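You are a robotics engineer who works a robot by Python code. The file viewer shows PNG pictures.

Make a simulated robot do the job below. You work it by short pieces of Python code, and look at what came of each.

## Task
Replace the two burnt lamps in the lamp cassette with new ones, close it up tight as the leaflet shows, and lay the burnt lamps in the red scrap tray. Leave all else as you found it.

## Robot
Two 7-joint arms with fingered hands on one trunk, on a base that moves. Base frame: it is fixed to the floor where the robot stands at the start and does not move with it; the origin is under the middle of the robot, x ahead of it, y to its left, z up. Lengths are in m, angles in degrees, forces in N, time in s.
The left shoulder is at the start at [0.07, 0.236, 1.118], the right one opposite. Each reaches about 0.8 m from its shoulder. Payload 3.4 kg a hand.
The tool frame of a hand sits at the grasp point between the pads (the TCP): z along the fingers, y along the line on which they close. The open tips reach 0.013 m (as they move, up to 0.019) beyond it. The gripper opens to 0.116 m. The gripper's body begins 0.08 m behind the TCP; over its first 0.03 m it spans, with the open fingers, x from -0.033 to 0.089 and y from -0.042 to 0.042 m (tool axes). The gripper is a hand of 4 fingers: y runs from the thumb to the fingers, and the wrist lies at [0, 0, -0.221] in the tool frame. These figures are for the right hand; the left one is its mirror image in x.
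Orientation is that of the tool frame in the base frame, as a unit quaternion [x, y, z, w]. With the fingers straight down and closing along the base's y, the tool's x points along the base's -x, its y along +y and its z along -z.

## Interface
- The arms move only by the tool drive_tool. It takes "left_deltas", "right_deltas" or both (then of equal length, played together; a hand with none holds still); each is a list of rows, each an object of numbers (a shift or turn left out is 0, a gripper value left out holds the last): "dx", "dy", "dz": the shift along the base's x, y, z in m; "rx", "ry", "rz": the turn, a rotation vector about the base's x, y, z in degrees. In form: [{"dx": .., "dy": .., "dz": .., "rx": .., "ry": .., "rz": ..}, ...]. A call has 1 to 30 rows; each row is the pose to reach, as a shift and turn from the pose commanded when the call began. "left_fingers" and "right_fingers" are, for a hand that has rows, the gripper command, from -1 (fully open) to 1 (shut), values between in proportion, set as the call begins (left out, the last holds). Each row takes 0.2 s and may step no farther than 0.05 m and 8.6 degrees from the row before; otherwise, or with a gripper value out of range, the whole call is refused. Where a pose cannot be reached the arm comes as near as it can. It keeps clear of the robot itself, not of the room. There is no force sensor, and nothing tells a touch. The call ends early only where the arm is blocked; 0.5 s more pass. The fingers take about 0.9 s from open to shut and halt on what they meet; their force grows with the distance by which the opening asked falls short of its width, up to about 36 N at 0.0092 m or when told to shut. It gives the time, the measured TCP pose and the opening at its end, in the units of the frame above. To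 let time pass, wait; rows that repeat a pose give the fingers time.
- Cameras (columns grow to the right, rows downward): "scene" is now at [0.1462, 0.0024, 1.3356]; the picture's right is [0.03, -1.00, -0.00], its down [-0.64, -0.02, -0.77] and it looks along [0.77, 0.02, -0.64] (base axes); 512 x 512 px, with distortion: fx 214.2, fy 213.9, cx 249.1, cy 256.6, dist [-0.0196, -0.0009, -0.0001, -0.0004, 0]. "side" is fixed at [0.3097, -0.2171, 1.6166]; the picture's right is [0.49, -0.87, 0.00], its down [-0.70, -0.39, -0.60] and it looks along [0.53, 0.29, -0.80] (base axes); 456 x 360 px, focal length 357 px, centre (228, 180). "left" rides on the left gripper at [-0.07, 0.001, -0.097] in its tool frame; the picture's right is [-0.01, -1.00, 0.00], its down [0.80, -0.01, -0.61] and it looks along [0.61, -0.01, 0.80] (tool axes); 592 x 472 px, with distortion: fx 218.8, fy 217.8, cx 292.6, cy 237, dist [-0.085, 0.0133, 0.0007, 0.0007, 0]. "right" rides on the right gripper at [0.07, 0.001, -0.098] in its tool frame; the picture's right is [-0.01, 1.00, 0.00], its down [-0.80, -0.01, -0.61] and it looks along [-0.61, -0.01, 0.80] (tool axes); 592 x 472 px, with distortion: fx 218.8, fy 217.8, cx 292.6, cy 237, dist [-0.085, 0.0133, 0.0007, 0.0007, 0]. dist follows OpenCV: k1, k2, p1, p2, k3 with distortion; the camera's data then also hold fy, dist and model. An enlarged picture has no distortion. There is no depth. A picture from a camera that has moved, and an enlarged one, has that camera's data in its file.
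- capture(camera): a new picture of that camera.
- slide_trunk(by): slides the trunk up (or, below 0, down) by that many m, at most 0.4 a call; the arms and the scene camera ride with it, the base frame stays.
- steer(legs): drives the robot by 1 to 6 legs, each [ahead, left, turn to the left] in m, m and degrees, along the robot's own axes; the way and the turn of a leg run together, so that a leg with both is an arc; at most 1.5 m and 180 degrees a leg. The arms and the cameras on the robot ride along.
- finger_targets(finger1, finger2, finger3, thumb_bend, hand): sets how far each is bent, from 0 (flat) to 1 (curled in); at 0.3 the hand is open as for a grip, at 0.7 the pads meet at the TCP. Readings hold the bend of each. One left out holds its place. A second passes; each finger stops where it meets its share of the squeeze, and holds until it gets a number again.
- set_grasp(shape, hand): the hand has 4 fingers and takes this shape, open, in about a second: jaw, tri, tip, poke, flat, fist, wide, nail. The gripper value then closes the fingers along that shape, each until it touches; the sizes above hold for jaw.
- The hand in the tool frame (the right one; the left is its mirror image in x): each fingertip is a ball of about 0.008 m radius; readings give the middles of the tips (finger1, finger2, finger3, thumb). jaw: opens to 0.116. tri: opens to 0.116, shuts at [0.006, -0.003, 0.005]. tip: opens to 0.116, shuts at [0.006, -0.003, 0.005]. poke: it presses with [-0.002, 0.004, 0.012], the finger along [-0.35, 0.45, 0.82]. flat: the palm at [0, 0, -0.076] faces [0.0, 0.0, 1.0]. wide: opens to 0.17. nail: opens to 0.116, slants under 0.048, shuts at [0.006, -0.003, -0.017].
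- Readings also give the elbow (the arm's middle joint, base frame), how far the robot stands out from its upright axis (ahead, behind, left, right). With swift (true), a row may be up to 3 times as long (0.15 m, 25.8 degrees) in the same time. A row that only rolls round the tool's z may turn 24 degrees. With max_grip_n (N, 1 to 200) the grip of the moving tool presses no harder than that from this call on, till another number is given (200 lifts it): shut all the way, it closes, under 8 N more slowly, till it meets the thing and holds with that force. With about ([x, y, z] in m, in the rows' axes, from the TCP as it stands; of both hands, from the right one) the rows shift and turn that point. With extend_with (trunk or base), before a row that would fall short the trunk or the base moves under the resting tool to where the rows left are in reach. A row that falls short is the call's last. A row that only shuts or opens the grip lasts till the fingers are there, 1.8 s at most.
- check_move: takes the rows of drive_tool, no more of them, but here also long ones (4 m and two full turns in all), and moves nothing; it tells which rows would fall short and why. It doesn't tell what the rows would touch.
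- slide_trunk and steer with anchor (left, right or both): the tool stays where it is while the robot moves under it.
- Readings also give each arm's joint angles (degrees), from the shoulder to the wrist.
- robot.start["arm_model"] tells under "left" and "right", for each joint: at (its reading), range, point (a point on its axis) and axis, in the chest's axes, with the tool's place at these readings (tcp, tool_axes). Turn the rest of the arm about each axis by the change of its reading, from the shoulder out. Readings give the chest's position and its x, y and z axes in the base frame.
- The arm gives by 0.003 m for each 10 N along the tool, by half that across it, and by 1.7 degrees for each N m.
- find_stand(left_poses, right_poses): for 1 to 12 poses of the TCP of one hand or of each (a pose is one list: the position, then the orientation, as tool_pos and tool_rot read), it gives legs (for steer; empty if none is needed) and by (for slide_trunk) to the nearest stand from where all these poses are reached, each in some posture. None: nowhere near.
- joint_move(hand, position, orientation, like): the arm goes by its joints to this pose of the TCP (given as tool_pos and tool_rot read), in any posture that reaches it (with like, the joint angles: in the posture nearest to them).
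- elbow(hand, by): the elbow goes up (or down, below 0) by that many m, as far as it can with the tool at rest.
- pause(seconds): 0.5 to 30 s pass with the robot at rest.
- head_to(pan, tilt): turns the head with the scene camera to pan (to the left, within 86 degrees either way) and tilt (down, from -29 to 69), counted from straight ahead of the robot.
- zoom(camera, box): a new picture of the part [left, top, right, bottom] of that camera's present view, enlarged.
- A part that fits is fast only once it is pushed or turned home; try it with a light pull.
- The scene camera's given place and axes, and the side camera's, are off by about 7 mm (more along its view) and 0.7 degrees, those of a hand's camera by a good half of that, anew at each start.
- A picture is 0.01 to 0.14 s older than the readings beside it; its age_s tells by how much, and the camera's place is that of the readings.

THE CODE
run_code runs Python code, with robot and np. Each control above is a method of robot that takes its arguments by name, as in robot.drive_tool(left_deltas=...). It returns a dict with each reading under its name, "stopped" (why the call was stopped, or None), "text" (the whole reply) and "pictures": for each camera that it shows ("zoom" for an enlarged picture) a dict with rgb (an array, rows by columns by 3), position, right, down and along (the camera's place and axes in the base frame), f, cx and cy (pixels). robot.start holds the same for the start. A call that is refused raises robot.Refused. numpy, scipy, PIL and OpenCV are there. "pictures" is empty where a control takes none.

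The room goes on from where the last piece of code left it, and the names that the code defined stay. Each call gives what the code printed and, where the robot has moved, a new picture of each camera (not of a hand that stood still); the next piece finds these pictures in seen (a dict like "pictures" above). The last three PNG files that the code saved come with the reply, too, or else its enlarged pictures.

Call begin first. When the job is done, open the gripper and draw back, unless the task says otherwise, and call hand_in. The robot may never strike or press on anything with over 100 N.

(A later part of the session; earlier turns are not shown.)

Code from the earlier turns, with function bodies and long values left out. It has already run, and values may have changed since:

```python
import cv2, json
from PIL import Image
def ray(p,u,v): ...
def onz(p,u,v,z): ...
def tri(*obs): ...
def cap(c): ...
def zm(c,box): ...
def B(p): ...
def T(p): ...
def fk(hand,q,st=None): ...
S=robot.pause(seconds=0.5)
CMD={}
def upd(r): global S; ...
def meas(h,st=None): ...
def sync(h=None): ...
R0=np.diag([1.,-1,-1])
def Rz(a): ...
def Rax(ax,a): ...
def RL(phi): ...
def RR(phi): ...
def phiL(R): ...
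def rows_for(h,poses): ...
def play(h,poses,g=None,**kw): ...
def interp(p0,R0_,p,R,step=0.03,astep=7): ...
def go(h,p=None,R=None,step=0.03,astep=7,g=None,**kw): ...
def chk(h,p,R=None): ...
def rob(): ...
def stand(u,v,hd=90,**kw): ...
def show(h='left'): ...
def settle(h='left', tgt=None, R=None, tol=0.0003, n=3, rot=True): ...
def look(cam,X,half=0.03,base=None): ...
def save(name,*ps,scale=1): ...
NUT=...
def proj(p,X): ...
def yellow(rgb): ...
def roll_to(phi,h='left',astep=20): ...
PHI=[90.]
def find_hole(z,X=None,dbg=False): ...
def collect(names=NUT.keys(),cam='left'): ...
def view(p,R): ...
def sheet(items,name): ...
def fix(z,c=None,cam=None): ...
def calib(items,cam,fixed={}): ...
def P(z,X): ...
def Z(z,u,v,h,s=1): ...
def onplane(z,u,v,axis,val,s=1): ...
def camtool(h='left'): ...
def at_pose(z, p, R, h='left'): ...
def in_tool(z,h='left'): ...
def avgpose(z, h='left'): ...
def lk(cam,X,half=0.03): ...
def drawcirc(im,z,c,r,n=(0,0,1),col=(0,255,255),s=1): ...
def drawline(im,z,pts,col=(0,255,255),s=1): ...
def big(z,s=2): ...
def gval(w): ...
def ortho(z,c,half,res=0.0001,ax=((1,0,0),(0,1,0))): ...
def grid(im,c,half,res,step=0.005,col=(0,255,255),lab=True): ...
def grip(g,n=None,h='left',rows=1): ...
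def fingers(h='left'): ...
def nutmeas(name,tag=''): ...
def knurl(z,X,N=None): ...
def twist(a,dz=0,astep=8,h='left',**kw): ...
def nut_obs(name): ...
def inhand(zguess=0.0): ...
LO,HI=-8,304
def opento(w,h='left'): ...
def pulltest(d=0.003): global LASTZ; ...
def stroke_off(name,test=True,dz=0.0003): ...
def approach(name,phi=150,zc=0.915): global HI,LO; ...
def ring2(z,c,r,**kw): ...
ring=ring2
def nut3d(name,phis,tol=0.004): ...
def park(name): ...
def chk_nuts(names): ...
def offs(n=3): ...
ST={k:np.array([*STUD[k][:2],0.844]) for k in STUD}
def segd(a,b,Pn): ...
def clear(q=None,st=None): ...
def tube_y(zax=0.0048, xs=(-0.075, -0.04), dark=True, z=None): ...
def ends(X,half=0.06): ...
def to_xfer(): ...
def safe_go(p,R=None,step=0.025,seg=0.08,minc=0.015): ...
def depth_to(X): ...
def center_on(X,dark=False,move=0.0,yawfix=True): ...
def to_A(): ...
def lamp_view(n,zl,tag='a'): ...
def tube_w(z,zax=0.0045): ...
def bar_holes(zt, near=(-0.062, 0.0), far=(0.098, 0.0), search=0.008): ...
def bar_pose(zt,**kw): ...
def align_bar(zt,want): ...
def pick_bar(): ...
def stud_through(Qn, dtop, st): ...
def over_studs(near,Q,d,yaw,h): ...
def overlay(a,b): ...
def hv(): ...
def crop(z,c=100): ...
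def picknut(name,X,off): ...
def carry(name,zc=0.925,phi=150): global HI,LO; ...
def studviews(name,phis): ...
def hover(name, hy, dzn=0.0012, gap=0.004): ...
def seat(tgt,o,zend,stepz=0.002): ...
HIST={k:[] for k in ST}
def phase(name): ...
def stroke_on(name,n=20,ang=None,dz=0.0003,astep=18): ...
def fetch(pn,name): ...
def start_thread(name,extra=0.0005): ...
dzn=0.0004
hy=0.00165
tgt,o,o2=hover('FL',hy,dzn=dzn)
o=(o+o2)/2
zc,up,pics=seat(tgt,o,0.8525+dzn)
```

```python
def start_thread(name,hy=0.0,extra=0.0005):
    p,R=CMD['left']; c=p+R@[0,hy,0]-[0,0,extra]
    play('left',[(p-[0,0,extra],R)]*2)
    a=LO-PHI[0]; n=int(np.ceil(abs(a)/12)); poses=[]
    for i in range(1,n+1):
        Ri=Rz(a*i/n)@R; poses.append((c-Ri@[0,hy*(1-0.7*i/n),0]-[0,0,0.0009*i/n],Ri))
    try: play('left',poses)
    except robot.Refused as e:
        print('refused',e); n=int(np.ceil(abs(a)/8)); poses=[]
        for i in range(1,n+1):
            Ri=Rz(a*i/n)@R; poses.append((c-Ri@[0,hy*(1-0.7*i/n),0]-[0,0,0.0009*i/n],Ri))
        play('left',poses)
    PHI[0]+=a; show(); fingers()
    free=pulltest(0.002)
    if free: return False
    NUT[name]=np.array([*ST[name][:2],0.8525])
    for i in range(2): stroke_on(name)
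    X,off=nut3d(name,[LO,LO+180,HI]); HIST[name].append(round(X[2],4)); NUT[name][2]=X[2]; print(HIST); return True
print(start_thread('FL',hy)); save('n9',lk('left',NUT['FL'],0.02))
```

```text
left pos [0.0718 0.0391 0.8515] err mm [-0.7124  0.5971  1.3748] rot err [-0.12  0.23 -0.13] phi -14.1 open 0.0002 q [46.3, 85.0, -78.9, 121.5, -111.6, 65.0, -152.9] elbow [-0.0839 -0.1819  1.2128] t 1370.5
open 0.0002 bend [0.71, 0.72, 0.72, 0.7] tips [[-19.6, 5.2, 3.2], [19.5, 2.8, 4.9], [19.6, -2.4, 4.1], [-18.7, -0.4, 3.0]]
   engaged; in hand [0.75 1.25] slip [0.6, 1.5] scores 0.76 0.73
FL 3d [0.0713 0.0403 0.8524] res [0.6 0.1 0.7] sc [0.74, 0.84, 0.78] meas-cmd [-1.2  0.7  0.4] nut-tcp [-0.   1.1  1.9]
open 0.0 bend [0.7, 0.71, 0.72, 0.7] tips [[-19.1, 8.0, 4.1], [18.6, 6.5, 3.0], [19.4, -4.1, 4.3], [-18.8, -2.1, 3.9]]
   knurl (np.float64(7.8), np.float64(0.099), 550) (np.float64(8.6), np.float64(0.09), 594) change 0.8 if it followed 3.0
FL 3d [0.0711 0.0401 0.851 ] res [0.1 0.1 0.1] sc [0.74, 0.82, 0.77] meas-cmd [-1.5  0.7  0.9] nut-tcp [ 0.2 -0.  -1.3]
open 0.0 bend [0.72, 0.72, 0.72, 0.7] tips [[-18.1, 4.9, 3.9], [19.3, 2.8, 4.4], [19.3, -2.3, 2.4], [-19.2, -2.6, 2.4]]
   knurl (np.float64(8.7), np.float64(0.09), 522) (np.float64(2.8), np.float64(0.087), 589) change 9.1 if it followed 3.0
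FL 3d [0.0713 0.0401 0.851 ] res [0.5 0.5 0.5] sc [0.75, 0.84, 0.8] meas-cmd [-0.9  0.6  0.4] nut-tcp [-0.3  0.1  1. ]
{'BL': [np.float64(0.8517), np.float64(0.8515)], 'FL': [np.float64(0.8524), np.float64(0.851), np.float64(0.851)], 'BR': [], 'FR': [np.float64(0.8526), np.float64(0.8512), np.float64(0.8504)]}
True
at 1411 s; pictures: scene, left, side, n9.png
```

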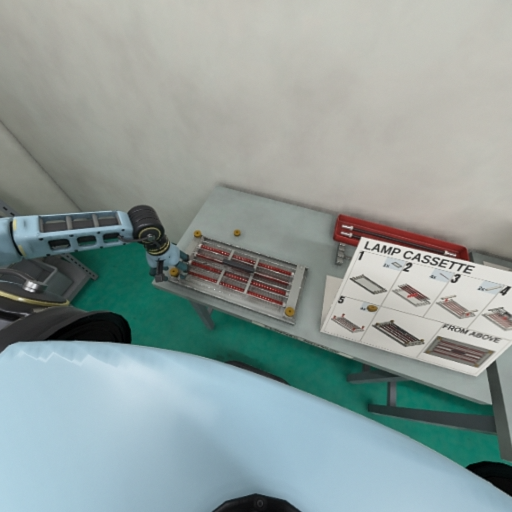

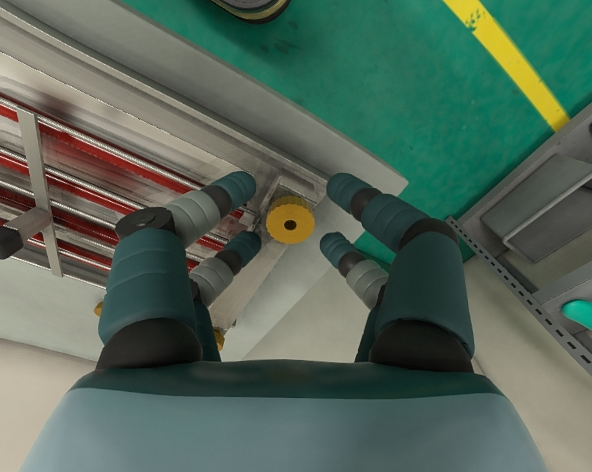

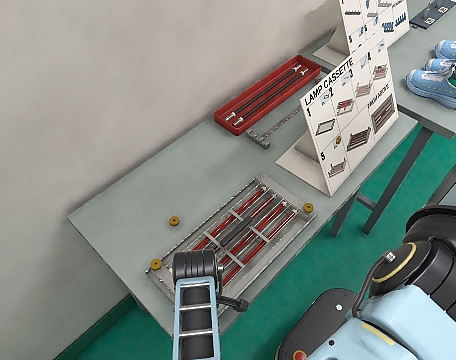

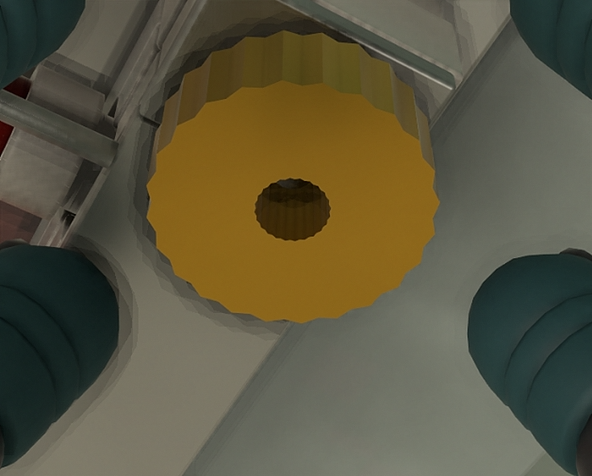

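```python
show()
X,b,bb=fetch('pBR','BR'); show()
```

```text
left pos [0.0724 0.0403 0.8502] err mm [-0.1283  0.9376  0.6785] rot err [-0.18  0.45  0.21] phi -61.8 open 0.0352 q [16.5, 82.9, -48.0, 121.1, -113.7, 67.9, 158.2] elbow [-0.0872 -0.1868  1.1999] t 1411.1
range -1 311
left pos [0.1878 0.2765 0.8393] err mm [-0.9453  0.0385  0.4195] rot err [-0.01 -0.11  0.12] phi 150.1 open 0.0352 q [54.4, 26.8, -58.5, 58.6, -123.4, 84.2, -5.1] elbow [ 0.0818 -0.0091  1.1044] t 1420.7
pBR 3d [0.1886 0.2759 0.8143] res [0.6 0.5 0.5] sc [0.84, 0.77, 0.85] meas-cmd [-1.1  0.1  0.8] nut-tcp [  0.9  -0.6 -25.5]
before grip [-0.95 -1.05] 0.63
open 0.0003 bend [0.72, 0.72, 0.72, 0.7] tips [[-19.1, 4.3, 3.2], [18.6, 3.6, 3.6], [18.7, -3.4, 3.0], [-19.1, -2.2, 2.7]]
gripped [-0.25  0.55] 0.65
lifted [-0.45  0.45] 0.61
range -34 278
left pos [0.4411 0.1982 0.9311] err mm [-1.2106  0.8463  1.1   ] rot err [ 0.23 -0.03 -0.09] phi 149.9 open 0.0003 q [58.8, 3.5, -63.4, 72.7, -127.7, 100.4, 28.3] elbow [0.193  0.0173 1.1158] t 1441.1
[ 0.6 -0.2  1.1]
[-0.5  0.6  1.1]
[-0.8  0.9  0.1]
[-1.2  1.8  0.3]
in hand (array([-0.45,  0.45,  0.  ]), 0.7325029373168945)
left pos [0.4407 0.1998 0.9307] err mm [-1.6328  2.3896  0.7   ] rot err [-0.13  0.22 -0.08] phi -82.1 open 0.0003 q [55.3, 0.8, -57.9, 71.4, -134.1, 103.3, 153.1] elbow [0.2074 0.0097 1.1049] t 1452.1
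at 1452 s; pictures: scene, left, side, s_BR.png, p_BR.png
```

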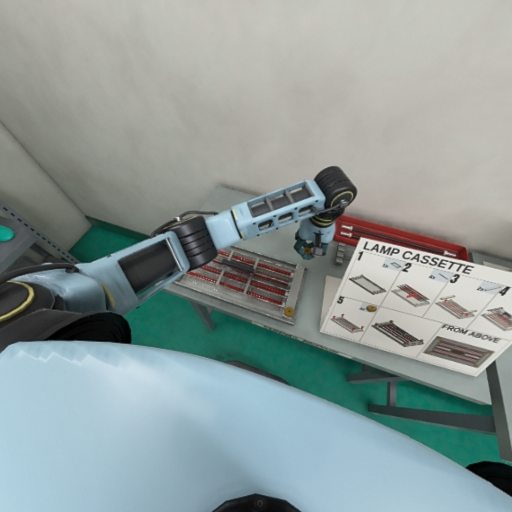

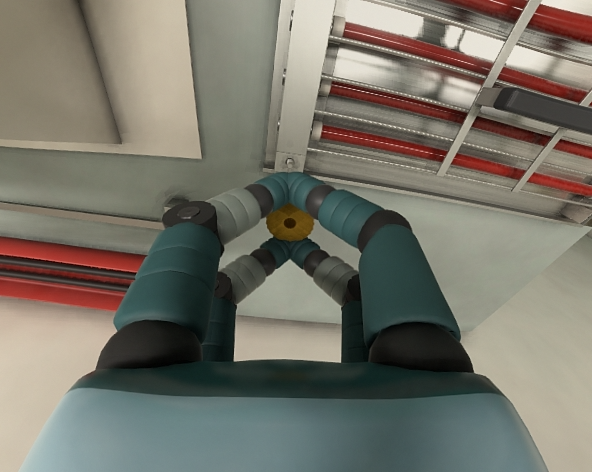

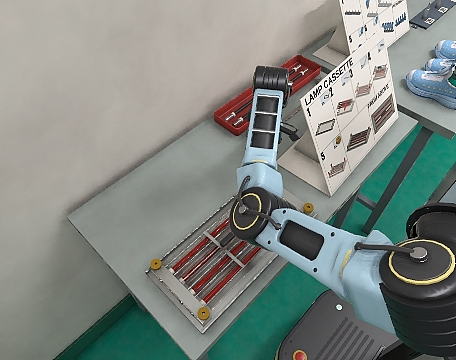

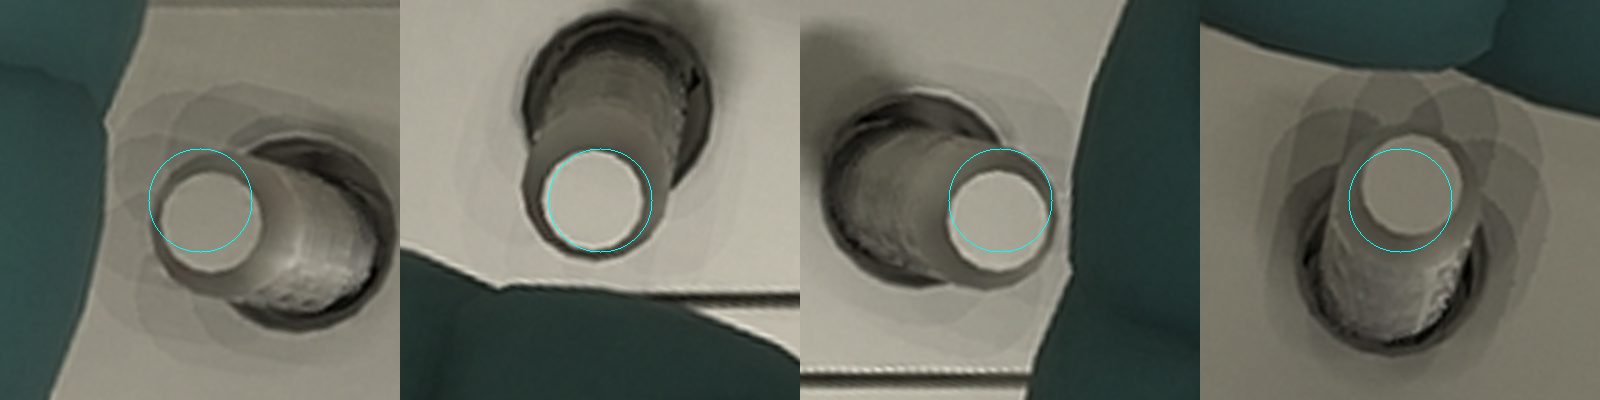

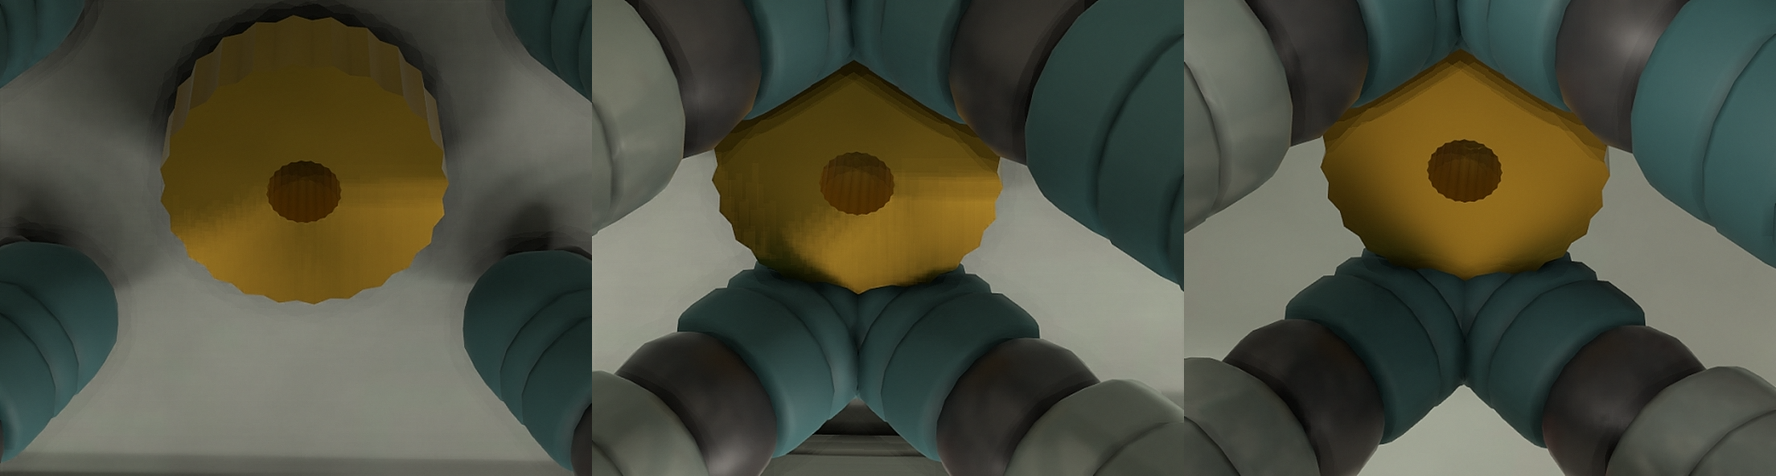

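```python
twist(150-PHI[0],astep=15)
pc=CMD['left']; r=upd(robot.elbow(hand='left',by=0.06)); print(r['stopped']); show()
play('left',[pc]*2); upd(robot.pause(seconds=0.5)); show()
p0=PHI[0]-S['left_joint angles'][6]; LO,HI=round(p0-150),round(p0+150); print(LO,HI)
twist(HI-PHI[0],astep=15); show()
ST['BR'][:2]=[0.4424,0.1972]
b=inhand(); print(b[:2])
dzn=0.0006; hy=b[0][1]/1000
tgt,o,o2=hover('BR',hy,dzn=dzn)
o=(o+o2)/2
zc,up,pics=seat(tgt,o,0.8525+dzn); save('n10',*pics)
```

```text
None
left pos [0.4416 0.1987 0.9299] err mm [-0.711  1.294 -0.1  ] rot err [0.26 0.2  0.12] phi 150.1 open 0.0003 q [81.1, 7.3, -95.0, 72.1, -97.0, 81.5, 36.4] elbow [0.1777 0.0501 1.1996] t 1455.6
left pos [0.4417 0.1986 0.9298] err mm [-0.6847  1.1975 -0.2   ] rot err [0.26 0.2  0.12] phi 150.1 open 0.0003 q [81.0, 7.2, -94.9, 72.1, -97.0, 81.5, 36.3] elbow [0.1794 0.0501 1.1985] t 1456.5
-36 264
left pos [0.4415 0.1991 0.9293] err mm [-0.8166  1.6798 -0.7   ] rot err [-0.28  0.38  0.11] phi -95.9 open 0.0003 q [78.1, 7.0, -90.8, 71.2, -100.5, 84.4, 149.1] elbow [0.1788 0.0451 1.1897] t 1458.7
(array([-0.35,  0.45,  0.  ]), 0.7239056825637817)
offs [[-1.3, 0.3, -1.1], [-0.9, 0.5, 1.2], [-0.9, 0.5, 1.1]] [-0.26  0.4  -0.16]
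offs [[-1.3, 2.3, 2.2], [-0.7, 1.5, 1.5]] [-0.28  0.41 -0.1 ]
residual [0.  1.4 1.5]
start [-0.35  0.35] 0.74
aim 0.8611 meas [0.443  0.198  0.8609] in hand [-0.35  0.45] sc 0.74 pushed up 0.0
aim 0.8591 meas [0.4434 0.1964 0.8603] in hand [-0.35  0.45] sc 0.74 pushed up 0.0
aim 0.8571 meas [0.4429 0.1977 0.8561] in hand [-0.35  0.45] sc 0.74 pushed up 0.0
aim 0.8551 meas [0.4428 0.1974 0.8541] in hand [-0.35 -0.05] sc 0.76 pushed up 0.0
aim 0.8531 meas [0.4423 0.1972 0.8533] in hand [-0.25  0.05] sc 0.77 pushed up 0.1
at 1473 s; pictures: scene, left, side, n10.png
```

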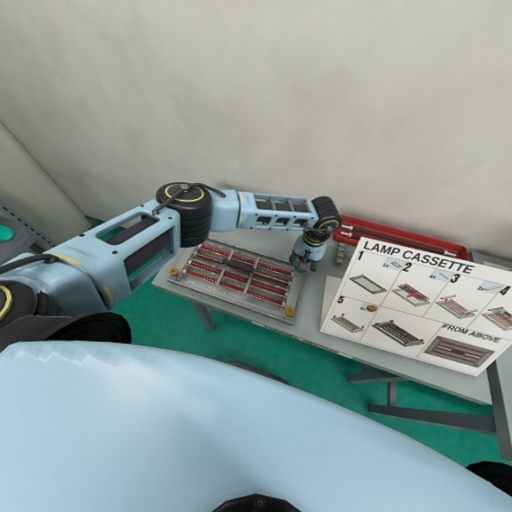

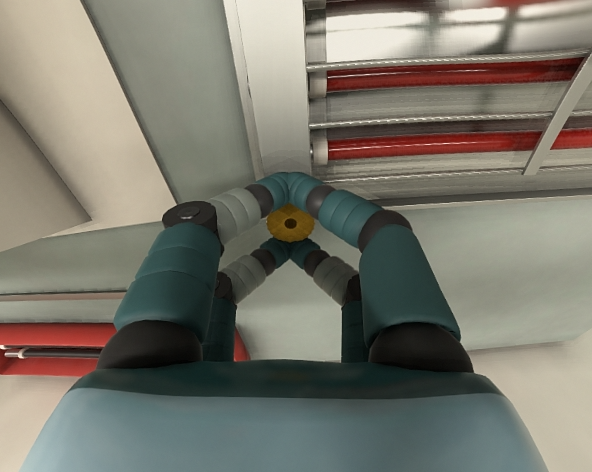

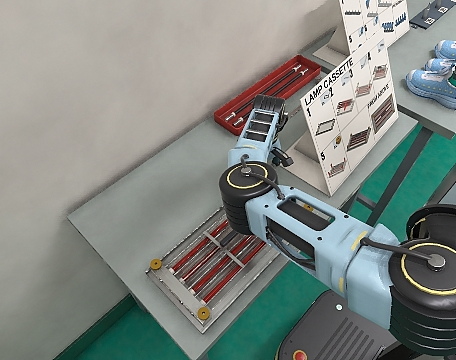

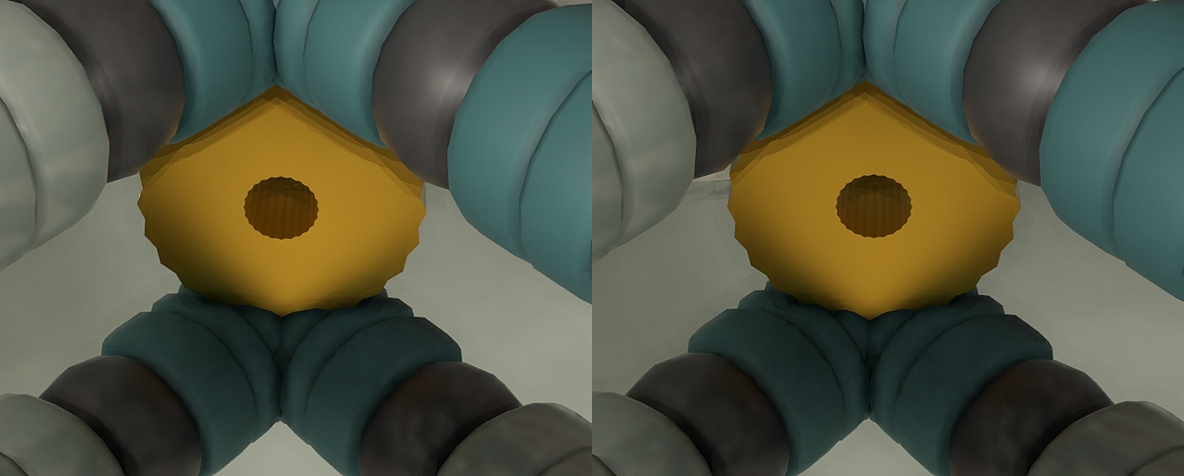

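```python
print(start_thread('BR',0.0,extra=0.001)); show(); save('n11',lk('left',NUT['BR'],0.02))
```

```text
left pos [0.4425 0.1971 0.8513] err mm [-0.5279  1.067   1.2216] rot err [0.02 0.11 0.37] phi -35.6 open 0.0003 q [77.1, 2.9, -104.8, 63.5, -95.2, 70.5, -152.3] elbow [0.1985 0.0392 1.175 ] t 1479.1
open 0.0003 bend [0.72, 0.72, 0.72, 0.71] tips [[-19.1, 4.3, 3.2], [19.1, 2.7, 3.7], [18.7, -3.4, 3.0], [-18.8, -1.9, 3.3]]
   engaged; in hand [0.65 0.45] slip [1.0, 1.9] scores 0.79 0.75
BR 3d [0.4426 0.197  0.8521] res [0.2 0.8 0.6] sc [0.75, 0.85, 0.76] meas-cmd [-0.3  0.6 -0.1] nut-tcp [-0.1  0.3  2.1]
open 0.0 bend [0.72, 0.73, 0.72, 0.73] tips [[-18.9, 5.6, 3.8], [19.2, 2.3, 2.2], [18.7, -4.2, 2.3], [-18.9, -1.9, 2.3]]
   knurl (np.float64(12.6), np.float64(0.103), 515) (np.float64(12.9), np.float64(0.099), 646) change 0.3 if it followed 0.0
BR 3d [0.4424 0.1978 0.8513] res [0.3 0.3 0.4] sc [0.77, 0.82, 0.77] meas-cmd [-0.8  0.9  0.2] nut-tcp [ 0.4  0.5 -0.5]
open 0.0002 bend [0.71, 0.73, 0.72, 0.7] tips [[-19.2, 6.2, 3.6], [18.0, 2.9, 2.7], [18.5, -3.0, 3.6], [-18.6, -0.8, 2.8]]
   knurl (np.float64(13.0), np.float64(0.101), 513) (np.float64(13.3), np.float64(0.1), 712) change 0.3 if it followed 0.0
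BR 3d [0.4427 0.198  0.8501] res [0.5 0.3 0.5] sc [0.77, 0.84, 0.78] meas-cmd [-0.3  0.9  0.7] nut-tcp [-0.3  0.4 -1.2]
{'BL': [np.float64(0.8517), np.float64(0.8515)], 'FL': [np.float64(0.8524), np.float64(0.851), np.float64(0.851)], 'BR': [np.float64(0.8521), np.float64(0.8513), np.float64(0.8501)], 'FR': [np.float64(0.8526), np.float64(0.8512), np.float64(0.8504)]}
True
left pos [0.4431 0.1972 0.8518] err mm [-0.1816  0.6239  1.1798] rot err [-0.17  0.15 -0.05] phi -96.0 open 0.0365 q [71.7, 3.6, -96.2, 63.0, -103.3, 75.7, 146.1] elbow [0.1971 0.0368 1.1571] t 1518.2
at 1518 s; pictures: scene, left, side, n11.png
```

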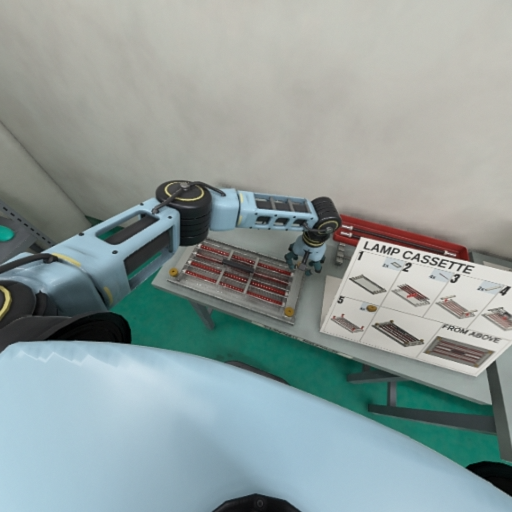

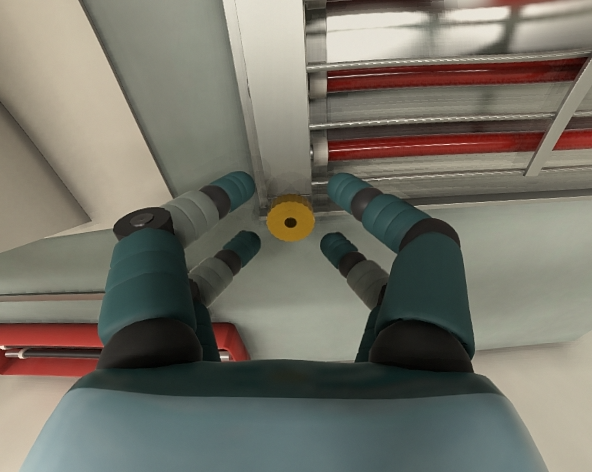

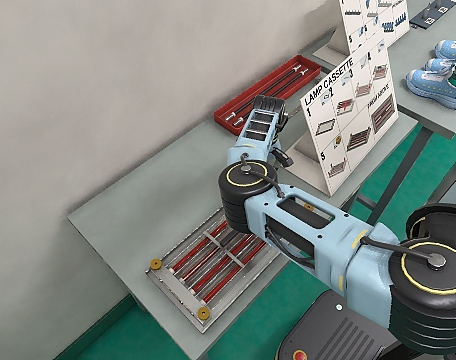

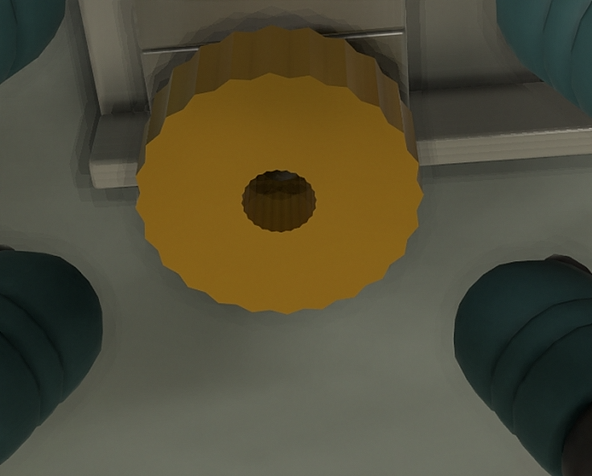

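```python
def kin():
    p,R=meas('left'); z=look('left',p,0.02); zt=at_pose(z,np.zeros(3),R0)
    X,sc_,v=ring(zt,np.zeros(3),0.0034); k=knurl(zt,X,24); return k,R0.T@X*1000,z
def tighten(name,n=20,stp=19,maxslip=3,dzp=0.0003):
    if S['left_opening']<0.03: opento(0.035)
    if abs(PHI[0]-HI)<1: phis=[HI,HI-180,HI-90,HI]
    else: phis=[PHI[0],LO+180,HI]
    X,off=nut3d(name,phis); NUT[name]=np.array([0.5*(NUT[name][0]+X[0]),0.5*(NUT[name][1]+X[1]),X[2]]); HIST[name].append(round(float(X[2]),4))
    play('left',[(NUT[name]+[0,0,dzp]-off,CMD['left'][1])]*2); k0=phase(name)
    grip(1,n,rows=2); upd(robot.pause(seconds=0.5)); prev=kin()[0][0]; log=[]; slips=0; tot=0
    while PHI[0]-stp>=LO-0.1:
        twist(-stp,dz=(-0.001*stp/360 if slips==0 else 0),astep=10); tot+=stp; k,xy,z=kin(); d=(k[0]-prev+5.5)%15-5.5; prev=k[0]; log.append(round(float(d),1))
        slips=slips+1 if abs(d-stp%15)<1.5 else 0
        if slips>=maxslip: break
    fingers(); print('   slip per step',log)
    opento(0.035); k1=phase(name); print('   turned hand',tot,'knurl',k0[0],k1[0],'change %.1f'%((k1[0]-k0[0])%15),'if it followed %.1f'%((-tot)%15))
    return slips>=maxslip
print(tighten('BR')); show()
```

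```text
BR 3d [0.4426 0.1978 0.8502] res [0.5 0.5 0.4 0.3] sc [0.8, 0.77, 0.81, 0.79] meas-cmd [-0.8  1.3  0.4] nut-tcp [ 0.1 -0.1 -0.8]
open 0.0 bend [0.71, 0.73, 0.72, 0.72] tips [[-19.0, 5.9, 4.8], [18.7, 1.7, 3.9], [19.2, -4.8, 3.1], [-19.3, -2.5, 3.5]]
   slip per step [2.0, 0.5, 0.0, 0.5, 0.3, -0.4, 0.4, 1.8, 3.1, 1.7, 3.7, 7.9, 8.3, 2.0, 2.4]
   turned hand 285 knurl 13.2 1.6 change 3.4 if it followed 0.0
False
left pos [0.4421 0.1967 0.8489] err mm [-1.2246  0.3722 -0.4879] rot err [-0.34  0.13  0.05] phi -21.0 open 0.0367 q [76.6, 2.6, -104.6, 62.6, -95.2, 70.7, -138.1] elbow [0.1966 0.0417 1.1736] t 1546.4
at 1546 s; pictures: scene, left, side, 2571_zoom.png, 2574_zoom.png, 2578_zoom.png
```

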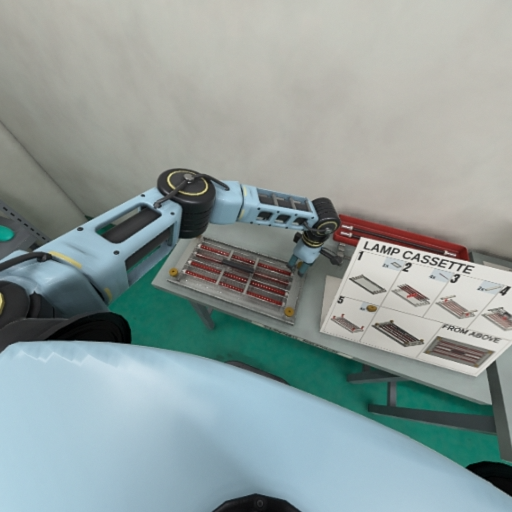

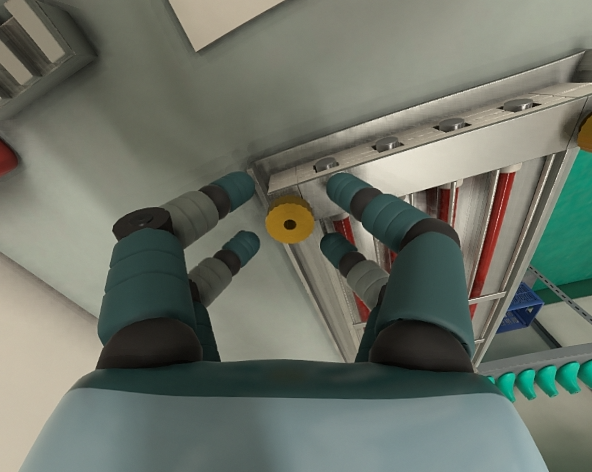

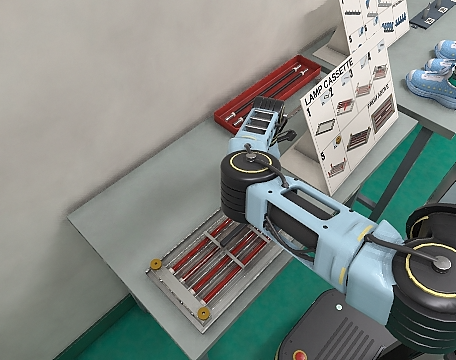

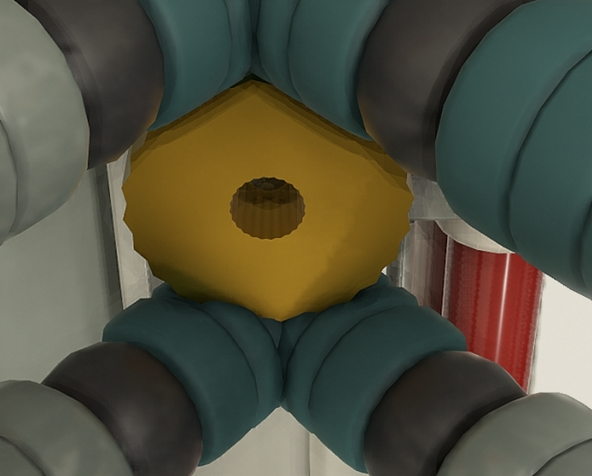

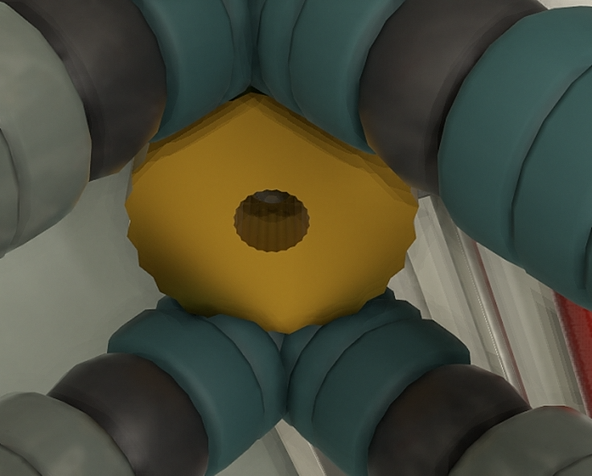

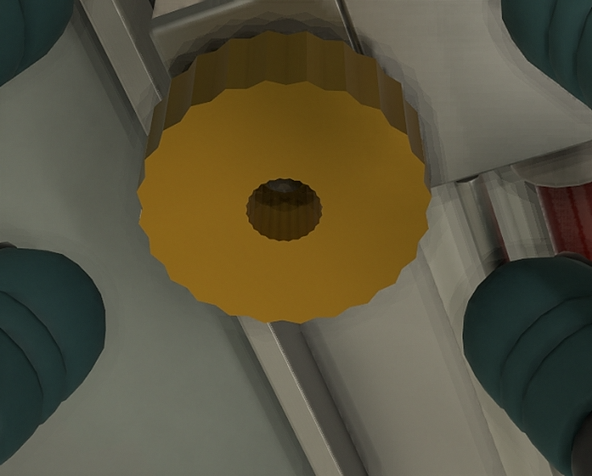

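```python
print(tighten('BR',stp=19,maxslip=4)); show(); print(HIST['BR'])
save('t1',lk('left',NUT['BR'],0.02))
```

```text
BR 3d [0.4422 0.1975 0.8505] res [0.1 0.1 0.1] sc [0.77, 0.86, 0.8] meas-cmd [-1.1  0.6  0.3] nut-tcp [0.1 0.5 0.7]
open 0.0003 bend [0.71, 0.72, 0.71, 0.73] tips [[-19.1, 5.8, 3.6], [19.2, 4.0, 4.5], [19.6, -6.5, 3.7], [-19.3, -1.3, 1.1]]
   slip per step [-2.7, 0.5, 0.1, 1.4, 0.9, 0.1, -1.2, 2.1, 0.7, 0.1, 0.9, 0.8, 0.0, 0.7, 0.2]
   turned hand 285 knurl 1.4 7.0 change 5.6 if it followed 0.0
False
left pos [0.4433 0.1979 0.8497] err mm [-0.2281  0.9486  0.0657] rot err [-0.34  0.02  0.19] phi -20.8 open 0.0359 q [76.9, 2.5, -104.9, 62.5, -94.7, 70.5, -138.2] elbow [0.2018 0.0449 1.1733] t 1572.7
[np.float64(0.8521), np.float64(0.8513), np.float64(0.8501), 0.8502, 0.8505]
at 1573 s; pictures: scene, side, t1.png
```

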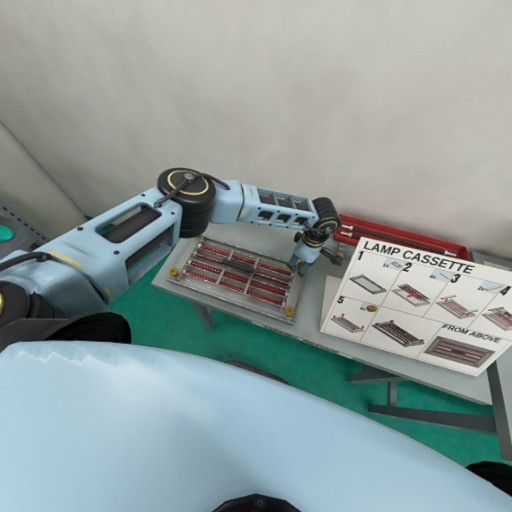

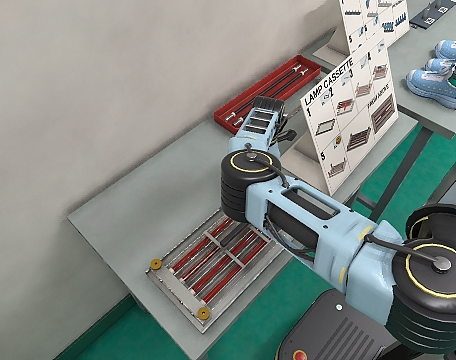

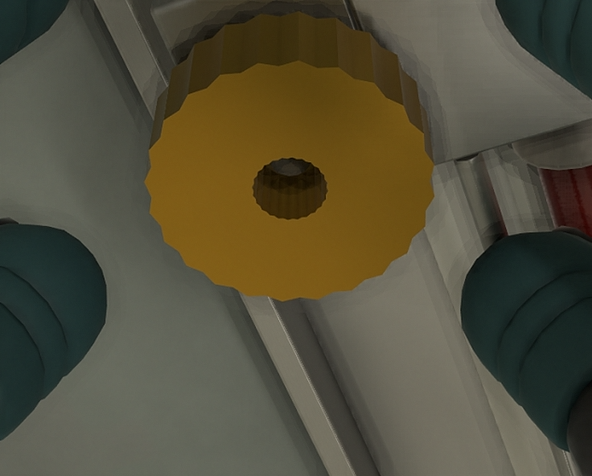

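```python
print(tighten('BR',stp=19,maxslip=4)); show(); print(HIST['BR'])
save('t2',lk('left',NUT['BR'],0.02))
```

```text
BR 3d [0.4426 0.1973 0.85  ] res [0.2 0.3 0.3] sc [0.75, 0.84, 0.77] meas-cmd [-0.3  1.2 -0.3] nut-tcp [-0.6 -0.8  0.7]
open 0.0002 bend [0.7, 0.72, 0.73, 0.72] tips [[-19.6, 7.0, 6.1], [19.2, 5.6, 3.4], [19.1, -1.7, 3.4], [-18.5, 1.5, 0.8]]
   slip per step [1.1, 1.0, 1.3, 0.1, 0.6, 0.9, -5.3, 1.6, 1.8, -4.4, 2.2, 3.9, -2.5, 4.3, 2.6]
   turned hand 285 knurl 6.9 0.9 change 9.0 if it followed 0.0
False
left pos [0.4426 0.1977 0.8482] err mm [-0.1794  1.4443 -1.7475] rot err [-0.1   0.23  0.05] phi -21.0 open 0.0352 q [76.8, 2.5, -105.3, 62.7, -94.9, 70.1, -137.8] elbow [0.2004 0.0444 1.1751] t 1599.1
[np.float64(0.8521), np.float64(0.8513), np.float64(0.8501), 0.8502, 0.8505, 0.85]
at 1599 s; pictures: scene, side, t2.png
```

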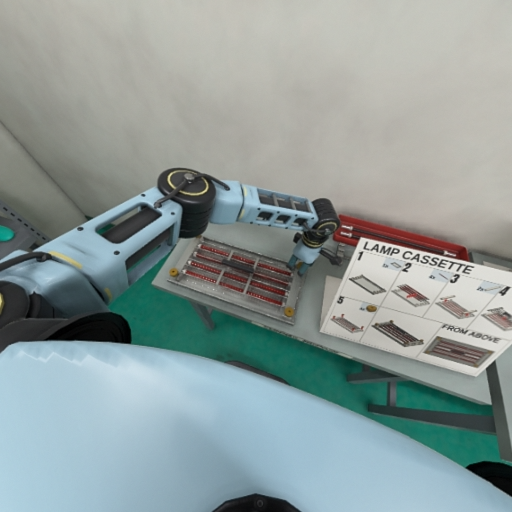

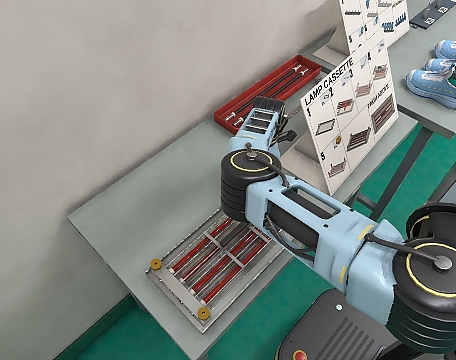

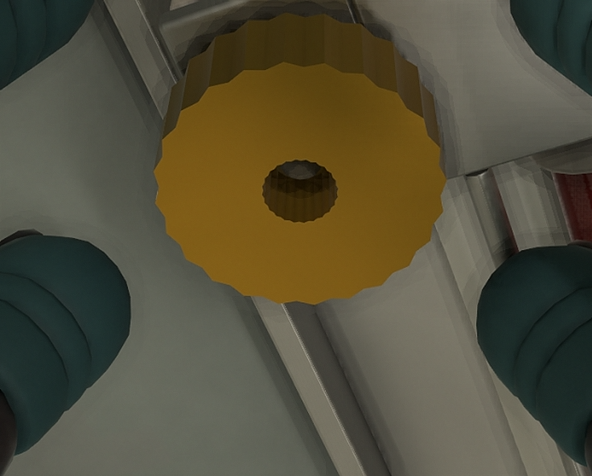

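```python
def snug(name,n=36,stp=6,nsteps=20,phi0=None,dzp=0.0003,remeasure=True):
    if S['left_opening']<0.03: opento(0.035)
    phi0=phi0 if phi0 is not None else HI-40
    X,off=nut3d(name,[PHI[0],phi0-180 if abs(PHI[0]-phi0+180)>60 else phi0-90,phi0]); NUT[name]=np.array([0.5*(NUT[name][0]+X[0]),0.5*(NUT[name][1]+X[1]),X[2]]); HIST[name].append(round(float(X[2]),4))
    play('left',[(NUT[name]+[0,0,dzp]-off,CMD['left'][1])]*2); k0=phase(name)
    grip(1,n,rows=2); upd(robot.pause(seconds=0.5)); fingers(); prev=kin()[0][0]; log=[]
    for i in range(nsteps):
        twist(-stp,astep=10); k,xy,z=kin(); d=(k[0]-prev+4.5)%15-4.5; prev=k[0]; log.append(round(float(stp-d),1))
    fingers(); print('   nut turned per step',log,'sum %.1f'%sum(log))
    opento(0.035); k1=phase(name); print('   turned hand',stp*nsteps,'knurl',k0[0],k1[0],'cw change mod 15: %.1f'%((k0[0]-k1[0])%15))
    return sum(log)
snug('BR'); show(); save('t3',lk('left',NUT['BR'],0.02))
```

```text
BR 3d [0.4425 0.1974 0.8487] res [0.5 0.4 0.3] sc [0.77, 0.75, 0.79] meas-cmd [-1.   1.1 -1.3] nut-tcp [0.7 0.1 0.1]
open 0.0 bend [0.72, 0.72, 0.73, 0.71] tips [[-18.3, 4.2, 3.3], [18.9, 3.5, 4.4], [19.6, -1.7, 4.2], [-19.7, -0.4, 3.2]]
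open 0.0 bend [0.7, 0.76, 0.7, 0.78] tips [[-19.0, 7.7, 5.0], [19.2, -4.3, -0.7], [18.8, -6.0, 6.0], [-18.5, 5.9, -2.3]]
   nut turned per step [2.1, 5.3, -2.7, 0.4, 0.5, 0.5, 0.7, 0.7, 0.6, 2.5, 2.1, 2.4, 3.7, 1.4, 0.5, 3.8, 2.0, 5.4, 3.6, 0.6] sum 36.1
   turned hand 120 knurl 0.7 4.1 cw change mod 15: 11.6
left pos [0.4427 0.1952 0.8498] err mm [-0.8332 -1.1333 -0.5124] rot err [-0.26  0.02  0.17] phi 104.2 open 0.0347 q [75.4, 3.3, -102.6, 63.4, -97.3, 71.6, -12.6] elbow [0.1994 0.0421 1.171 ] t 1626.4
at 1626 s; pictures: scene, left, side, t3.png
```

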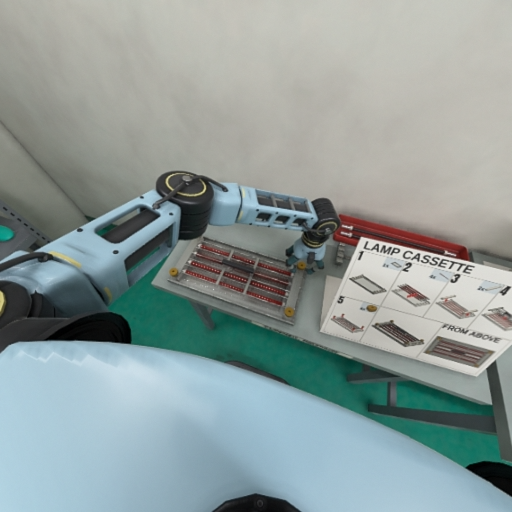

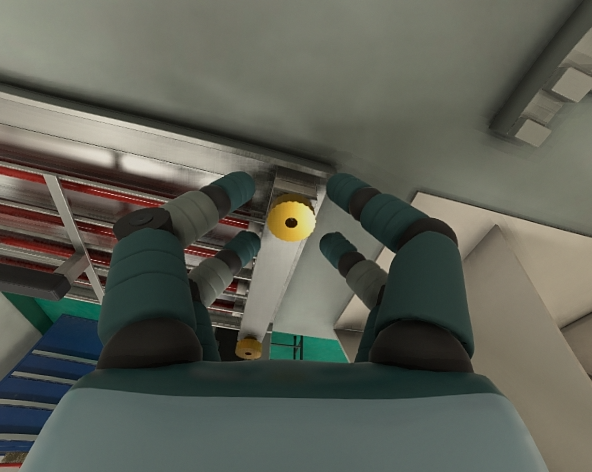

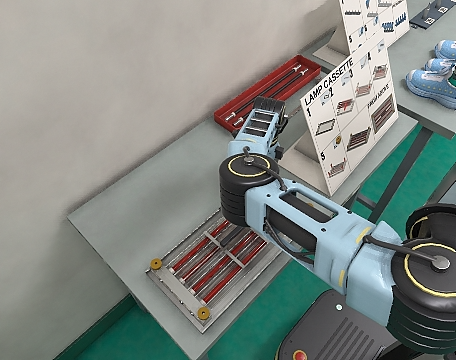

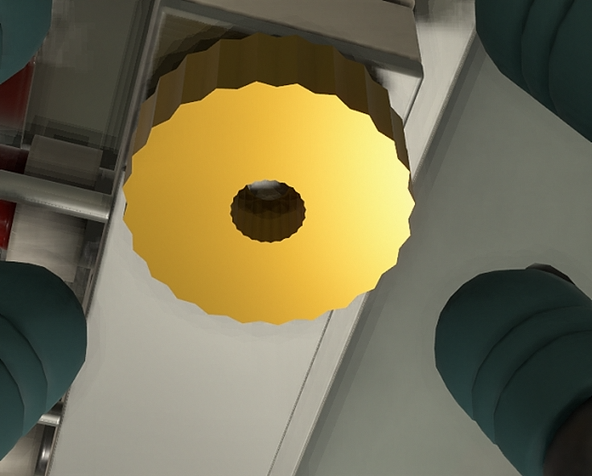

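```python
import os, glob
print(os.getcwd()); fs=sorted(glob.glob('*.png'),key=os.path.getmtime); print(len(fs)); print(fs[:200])
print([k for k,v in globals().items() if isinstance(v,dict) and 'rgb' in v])
```

```text
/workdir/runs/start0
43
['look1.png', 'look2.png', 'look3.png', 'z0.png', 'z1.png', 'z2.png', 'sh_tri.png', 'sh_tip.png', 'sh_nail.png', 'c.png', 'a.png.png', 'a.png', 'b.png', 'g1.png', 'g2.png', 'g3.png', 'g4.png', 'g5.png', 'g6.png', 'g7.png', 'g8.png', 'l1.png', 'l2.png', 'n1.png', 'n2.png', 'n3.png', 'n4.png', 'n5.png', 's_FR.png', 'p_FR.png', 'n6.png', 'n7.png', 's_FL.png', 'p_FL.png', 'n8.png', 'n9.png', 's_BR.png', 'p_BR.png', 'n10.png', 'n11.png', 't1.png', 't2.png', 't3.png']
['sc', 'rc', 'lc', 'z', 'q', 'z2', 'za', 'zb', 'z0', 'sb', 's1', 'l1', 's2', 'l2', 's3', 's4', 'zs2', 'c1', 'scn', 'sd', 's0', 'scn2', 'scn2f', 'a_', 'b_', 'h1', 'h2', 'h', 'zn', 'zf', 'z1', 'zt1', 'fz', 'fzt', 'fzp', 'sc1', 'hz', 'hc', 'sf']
at 1626 s; pictures: none, as the robot has not moved
```

```python
names=[k for k,v in list(globals().items()) if isinstance(v,dict) and 'rgb' in v]
items=[(k,globals()[k]) for k in names]
for k,v in list(globals().items()):
    if k.startswith('_') or k in names or k in('seen','S','zs','H','GREF','pics','b','bb','LASTZ'): continue
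    if isinstance(v,(list,tuple)):
        for i,e in enumerate(v):
            if isinstance(e,dict) and 'rgb' in e: items.append((f'{k}[{i}]',e))
            elif isinstance(e,(list,tuple)) and len(e) and isinstance(e[0],dict) and 'rgb' in e[0]: items.append((f'{k}[{i}][0]',e[0]))
    elif isinstance(v,dict):
        for i,e in v.items():
            if isinstance(e,dict) and 'rgb' in e: items.append((f'{k}[{i}]',e))
print(len(items))
tiles=[]
for k,v in items[:96]:
    t=cv2.resize(v['rgb'],(160,140),interpolation=cv2.INTER_AREA).copy(); tt=v.get('st',{}).get('time_s',-1) if isinstance(v.get('st'),dict) else -1
    cv2.putText(t,f'{k} {tt:.0f}',(2,12),cv2.FONT_HERSHEY_SIMPLEX,0.45,(255,0,255),1); tiles.append(t)
while len(tiles)%10: tiles.append(np.zeros_like(tiles[0]))
save('sheet',np.vstack([np.hstack(tiles[i:i+10]) for i in range(0,len(tiles),10)]))
```

```text
50
at 1626 s; pictures: sheet.png
```

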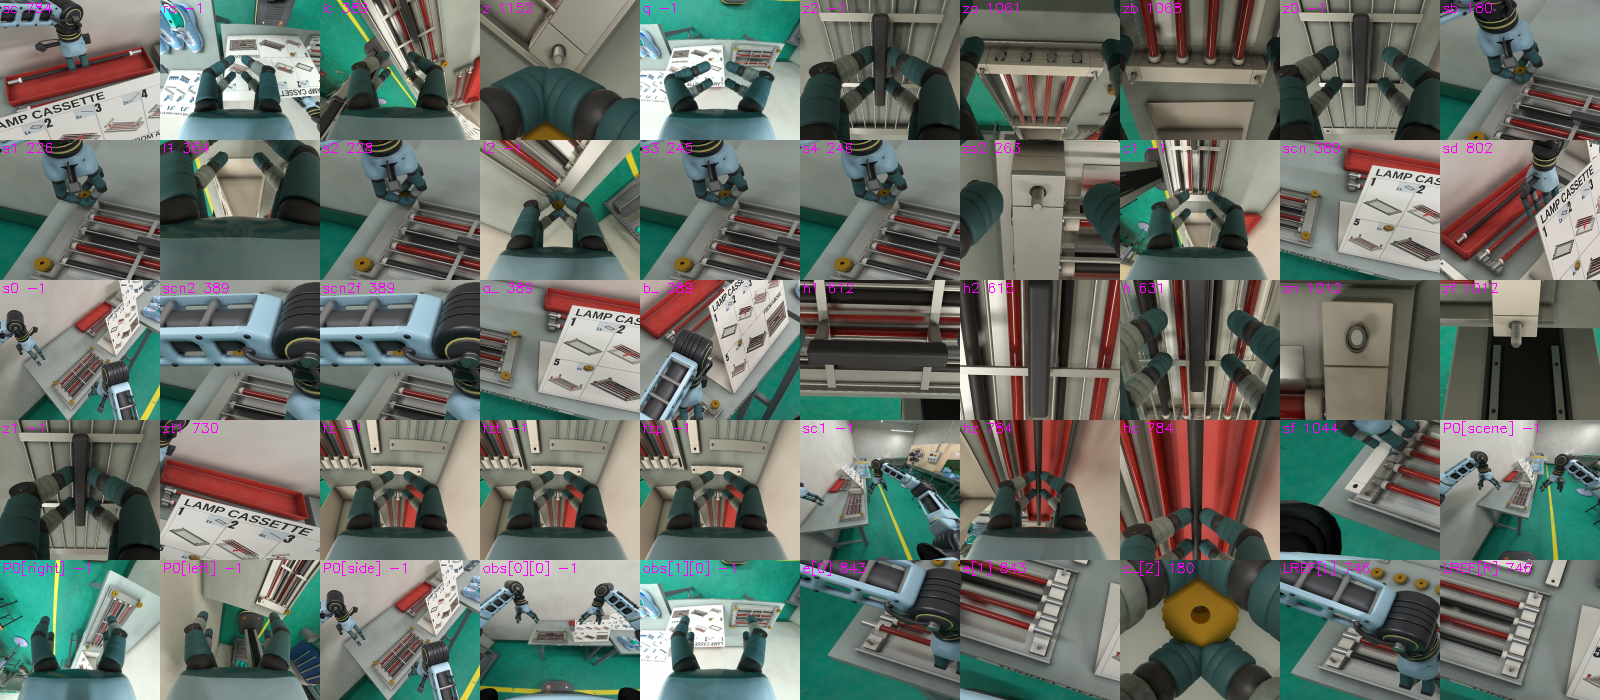

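```python
found=[]; seen_ids=set()
def rec(v,path,d=0):
    if id(v) in seen_ids or d>4: return
    if isinstance(v,dict):
        seen_ids.add(id(v))
        if 'rgb' in v:
            st=v.get('st'); found.append((path,st.get('time_s',-1) if isinstance(st,dict) else -1,v)); return
        for k,e in v.items(): rec(e,f'{path}[{k!r}]',d+1)
    elif isinstance(v,(list,tuple)) and len(v)<200:
        seen_ids.add(id(v))
        for i,e in enumerate(v): rec(e,f'{path}[{i}]',d+1)
for k,v in list(globals().items()):
    if not k.startswith('__') and k not in('found','items','tiles','seen_ids'): rec(v,k)
print([(p,round(t)) for p,t,v in found if 0<t<620])
save('shapes',np.array(Image.open('sh_tri.png').convert('RGB')))
save('shapes2',np.array(Image.open('sh_tip.png').convert('RGB')))
```

```text
[('lc', 389), ('CAL[0][2]', 81), ('CAL[1][2]', 81), ('CAL[2][2]', 86), ('CAL[3][2]', 88), ('CAL[4][2]', 92), ('CAL[5][2]', 92), ('CAL[6][2]', 94), ('CAL[7][2]', 99), ('CAL[8][2]', 99), ('CAL[9][2]', 105), ('CAL[10][2]', 105), ('CAL[11][2]', 108), ('CAL[12][2]', 110), ('CAL[13][2]', 112), ('CAL[14][2]', 114), ('CAL[15][2]', 114), ('CAL[16][2]', 117), ('CAL[17][2]', 117), ('CAL[18][2]', 124), ('sb', 180), ('c_[2]', 180), ('s1', 226), ('l1', 364), ('s2', 228), ('s3', 245), ('s4', 246), ('zs2', 263), ('scn', 389), ('scn2', 389), ('scn2f', 389), ('a_', 389), ('b_', 389), ('h1', 612), ('h2', 615)]
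at 1626 s; pictures: shapes.png, shapes2.png
```

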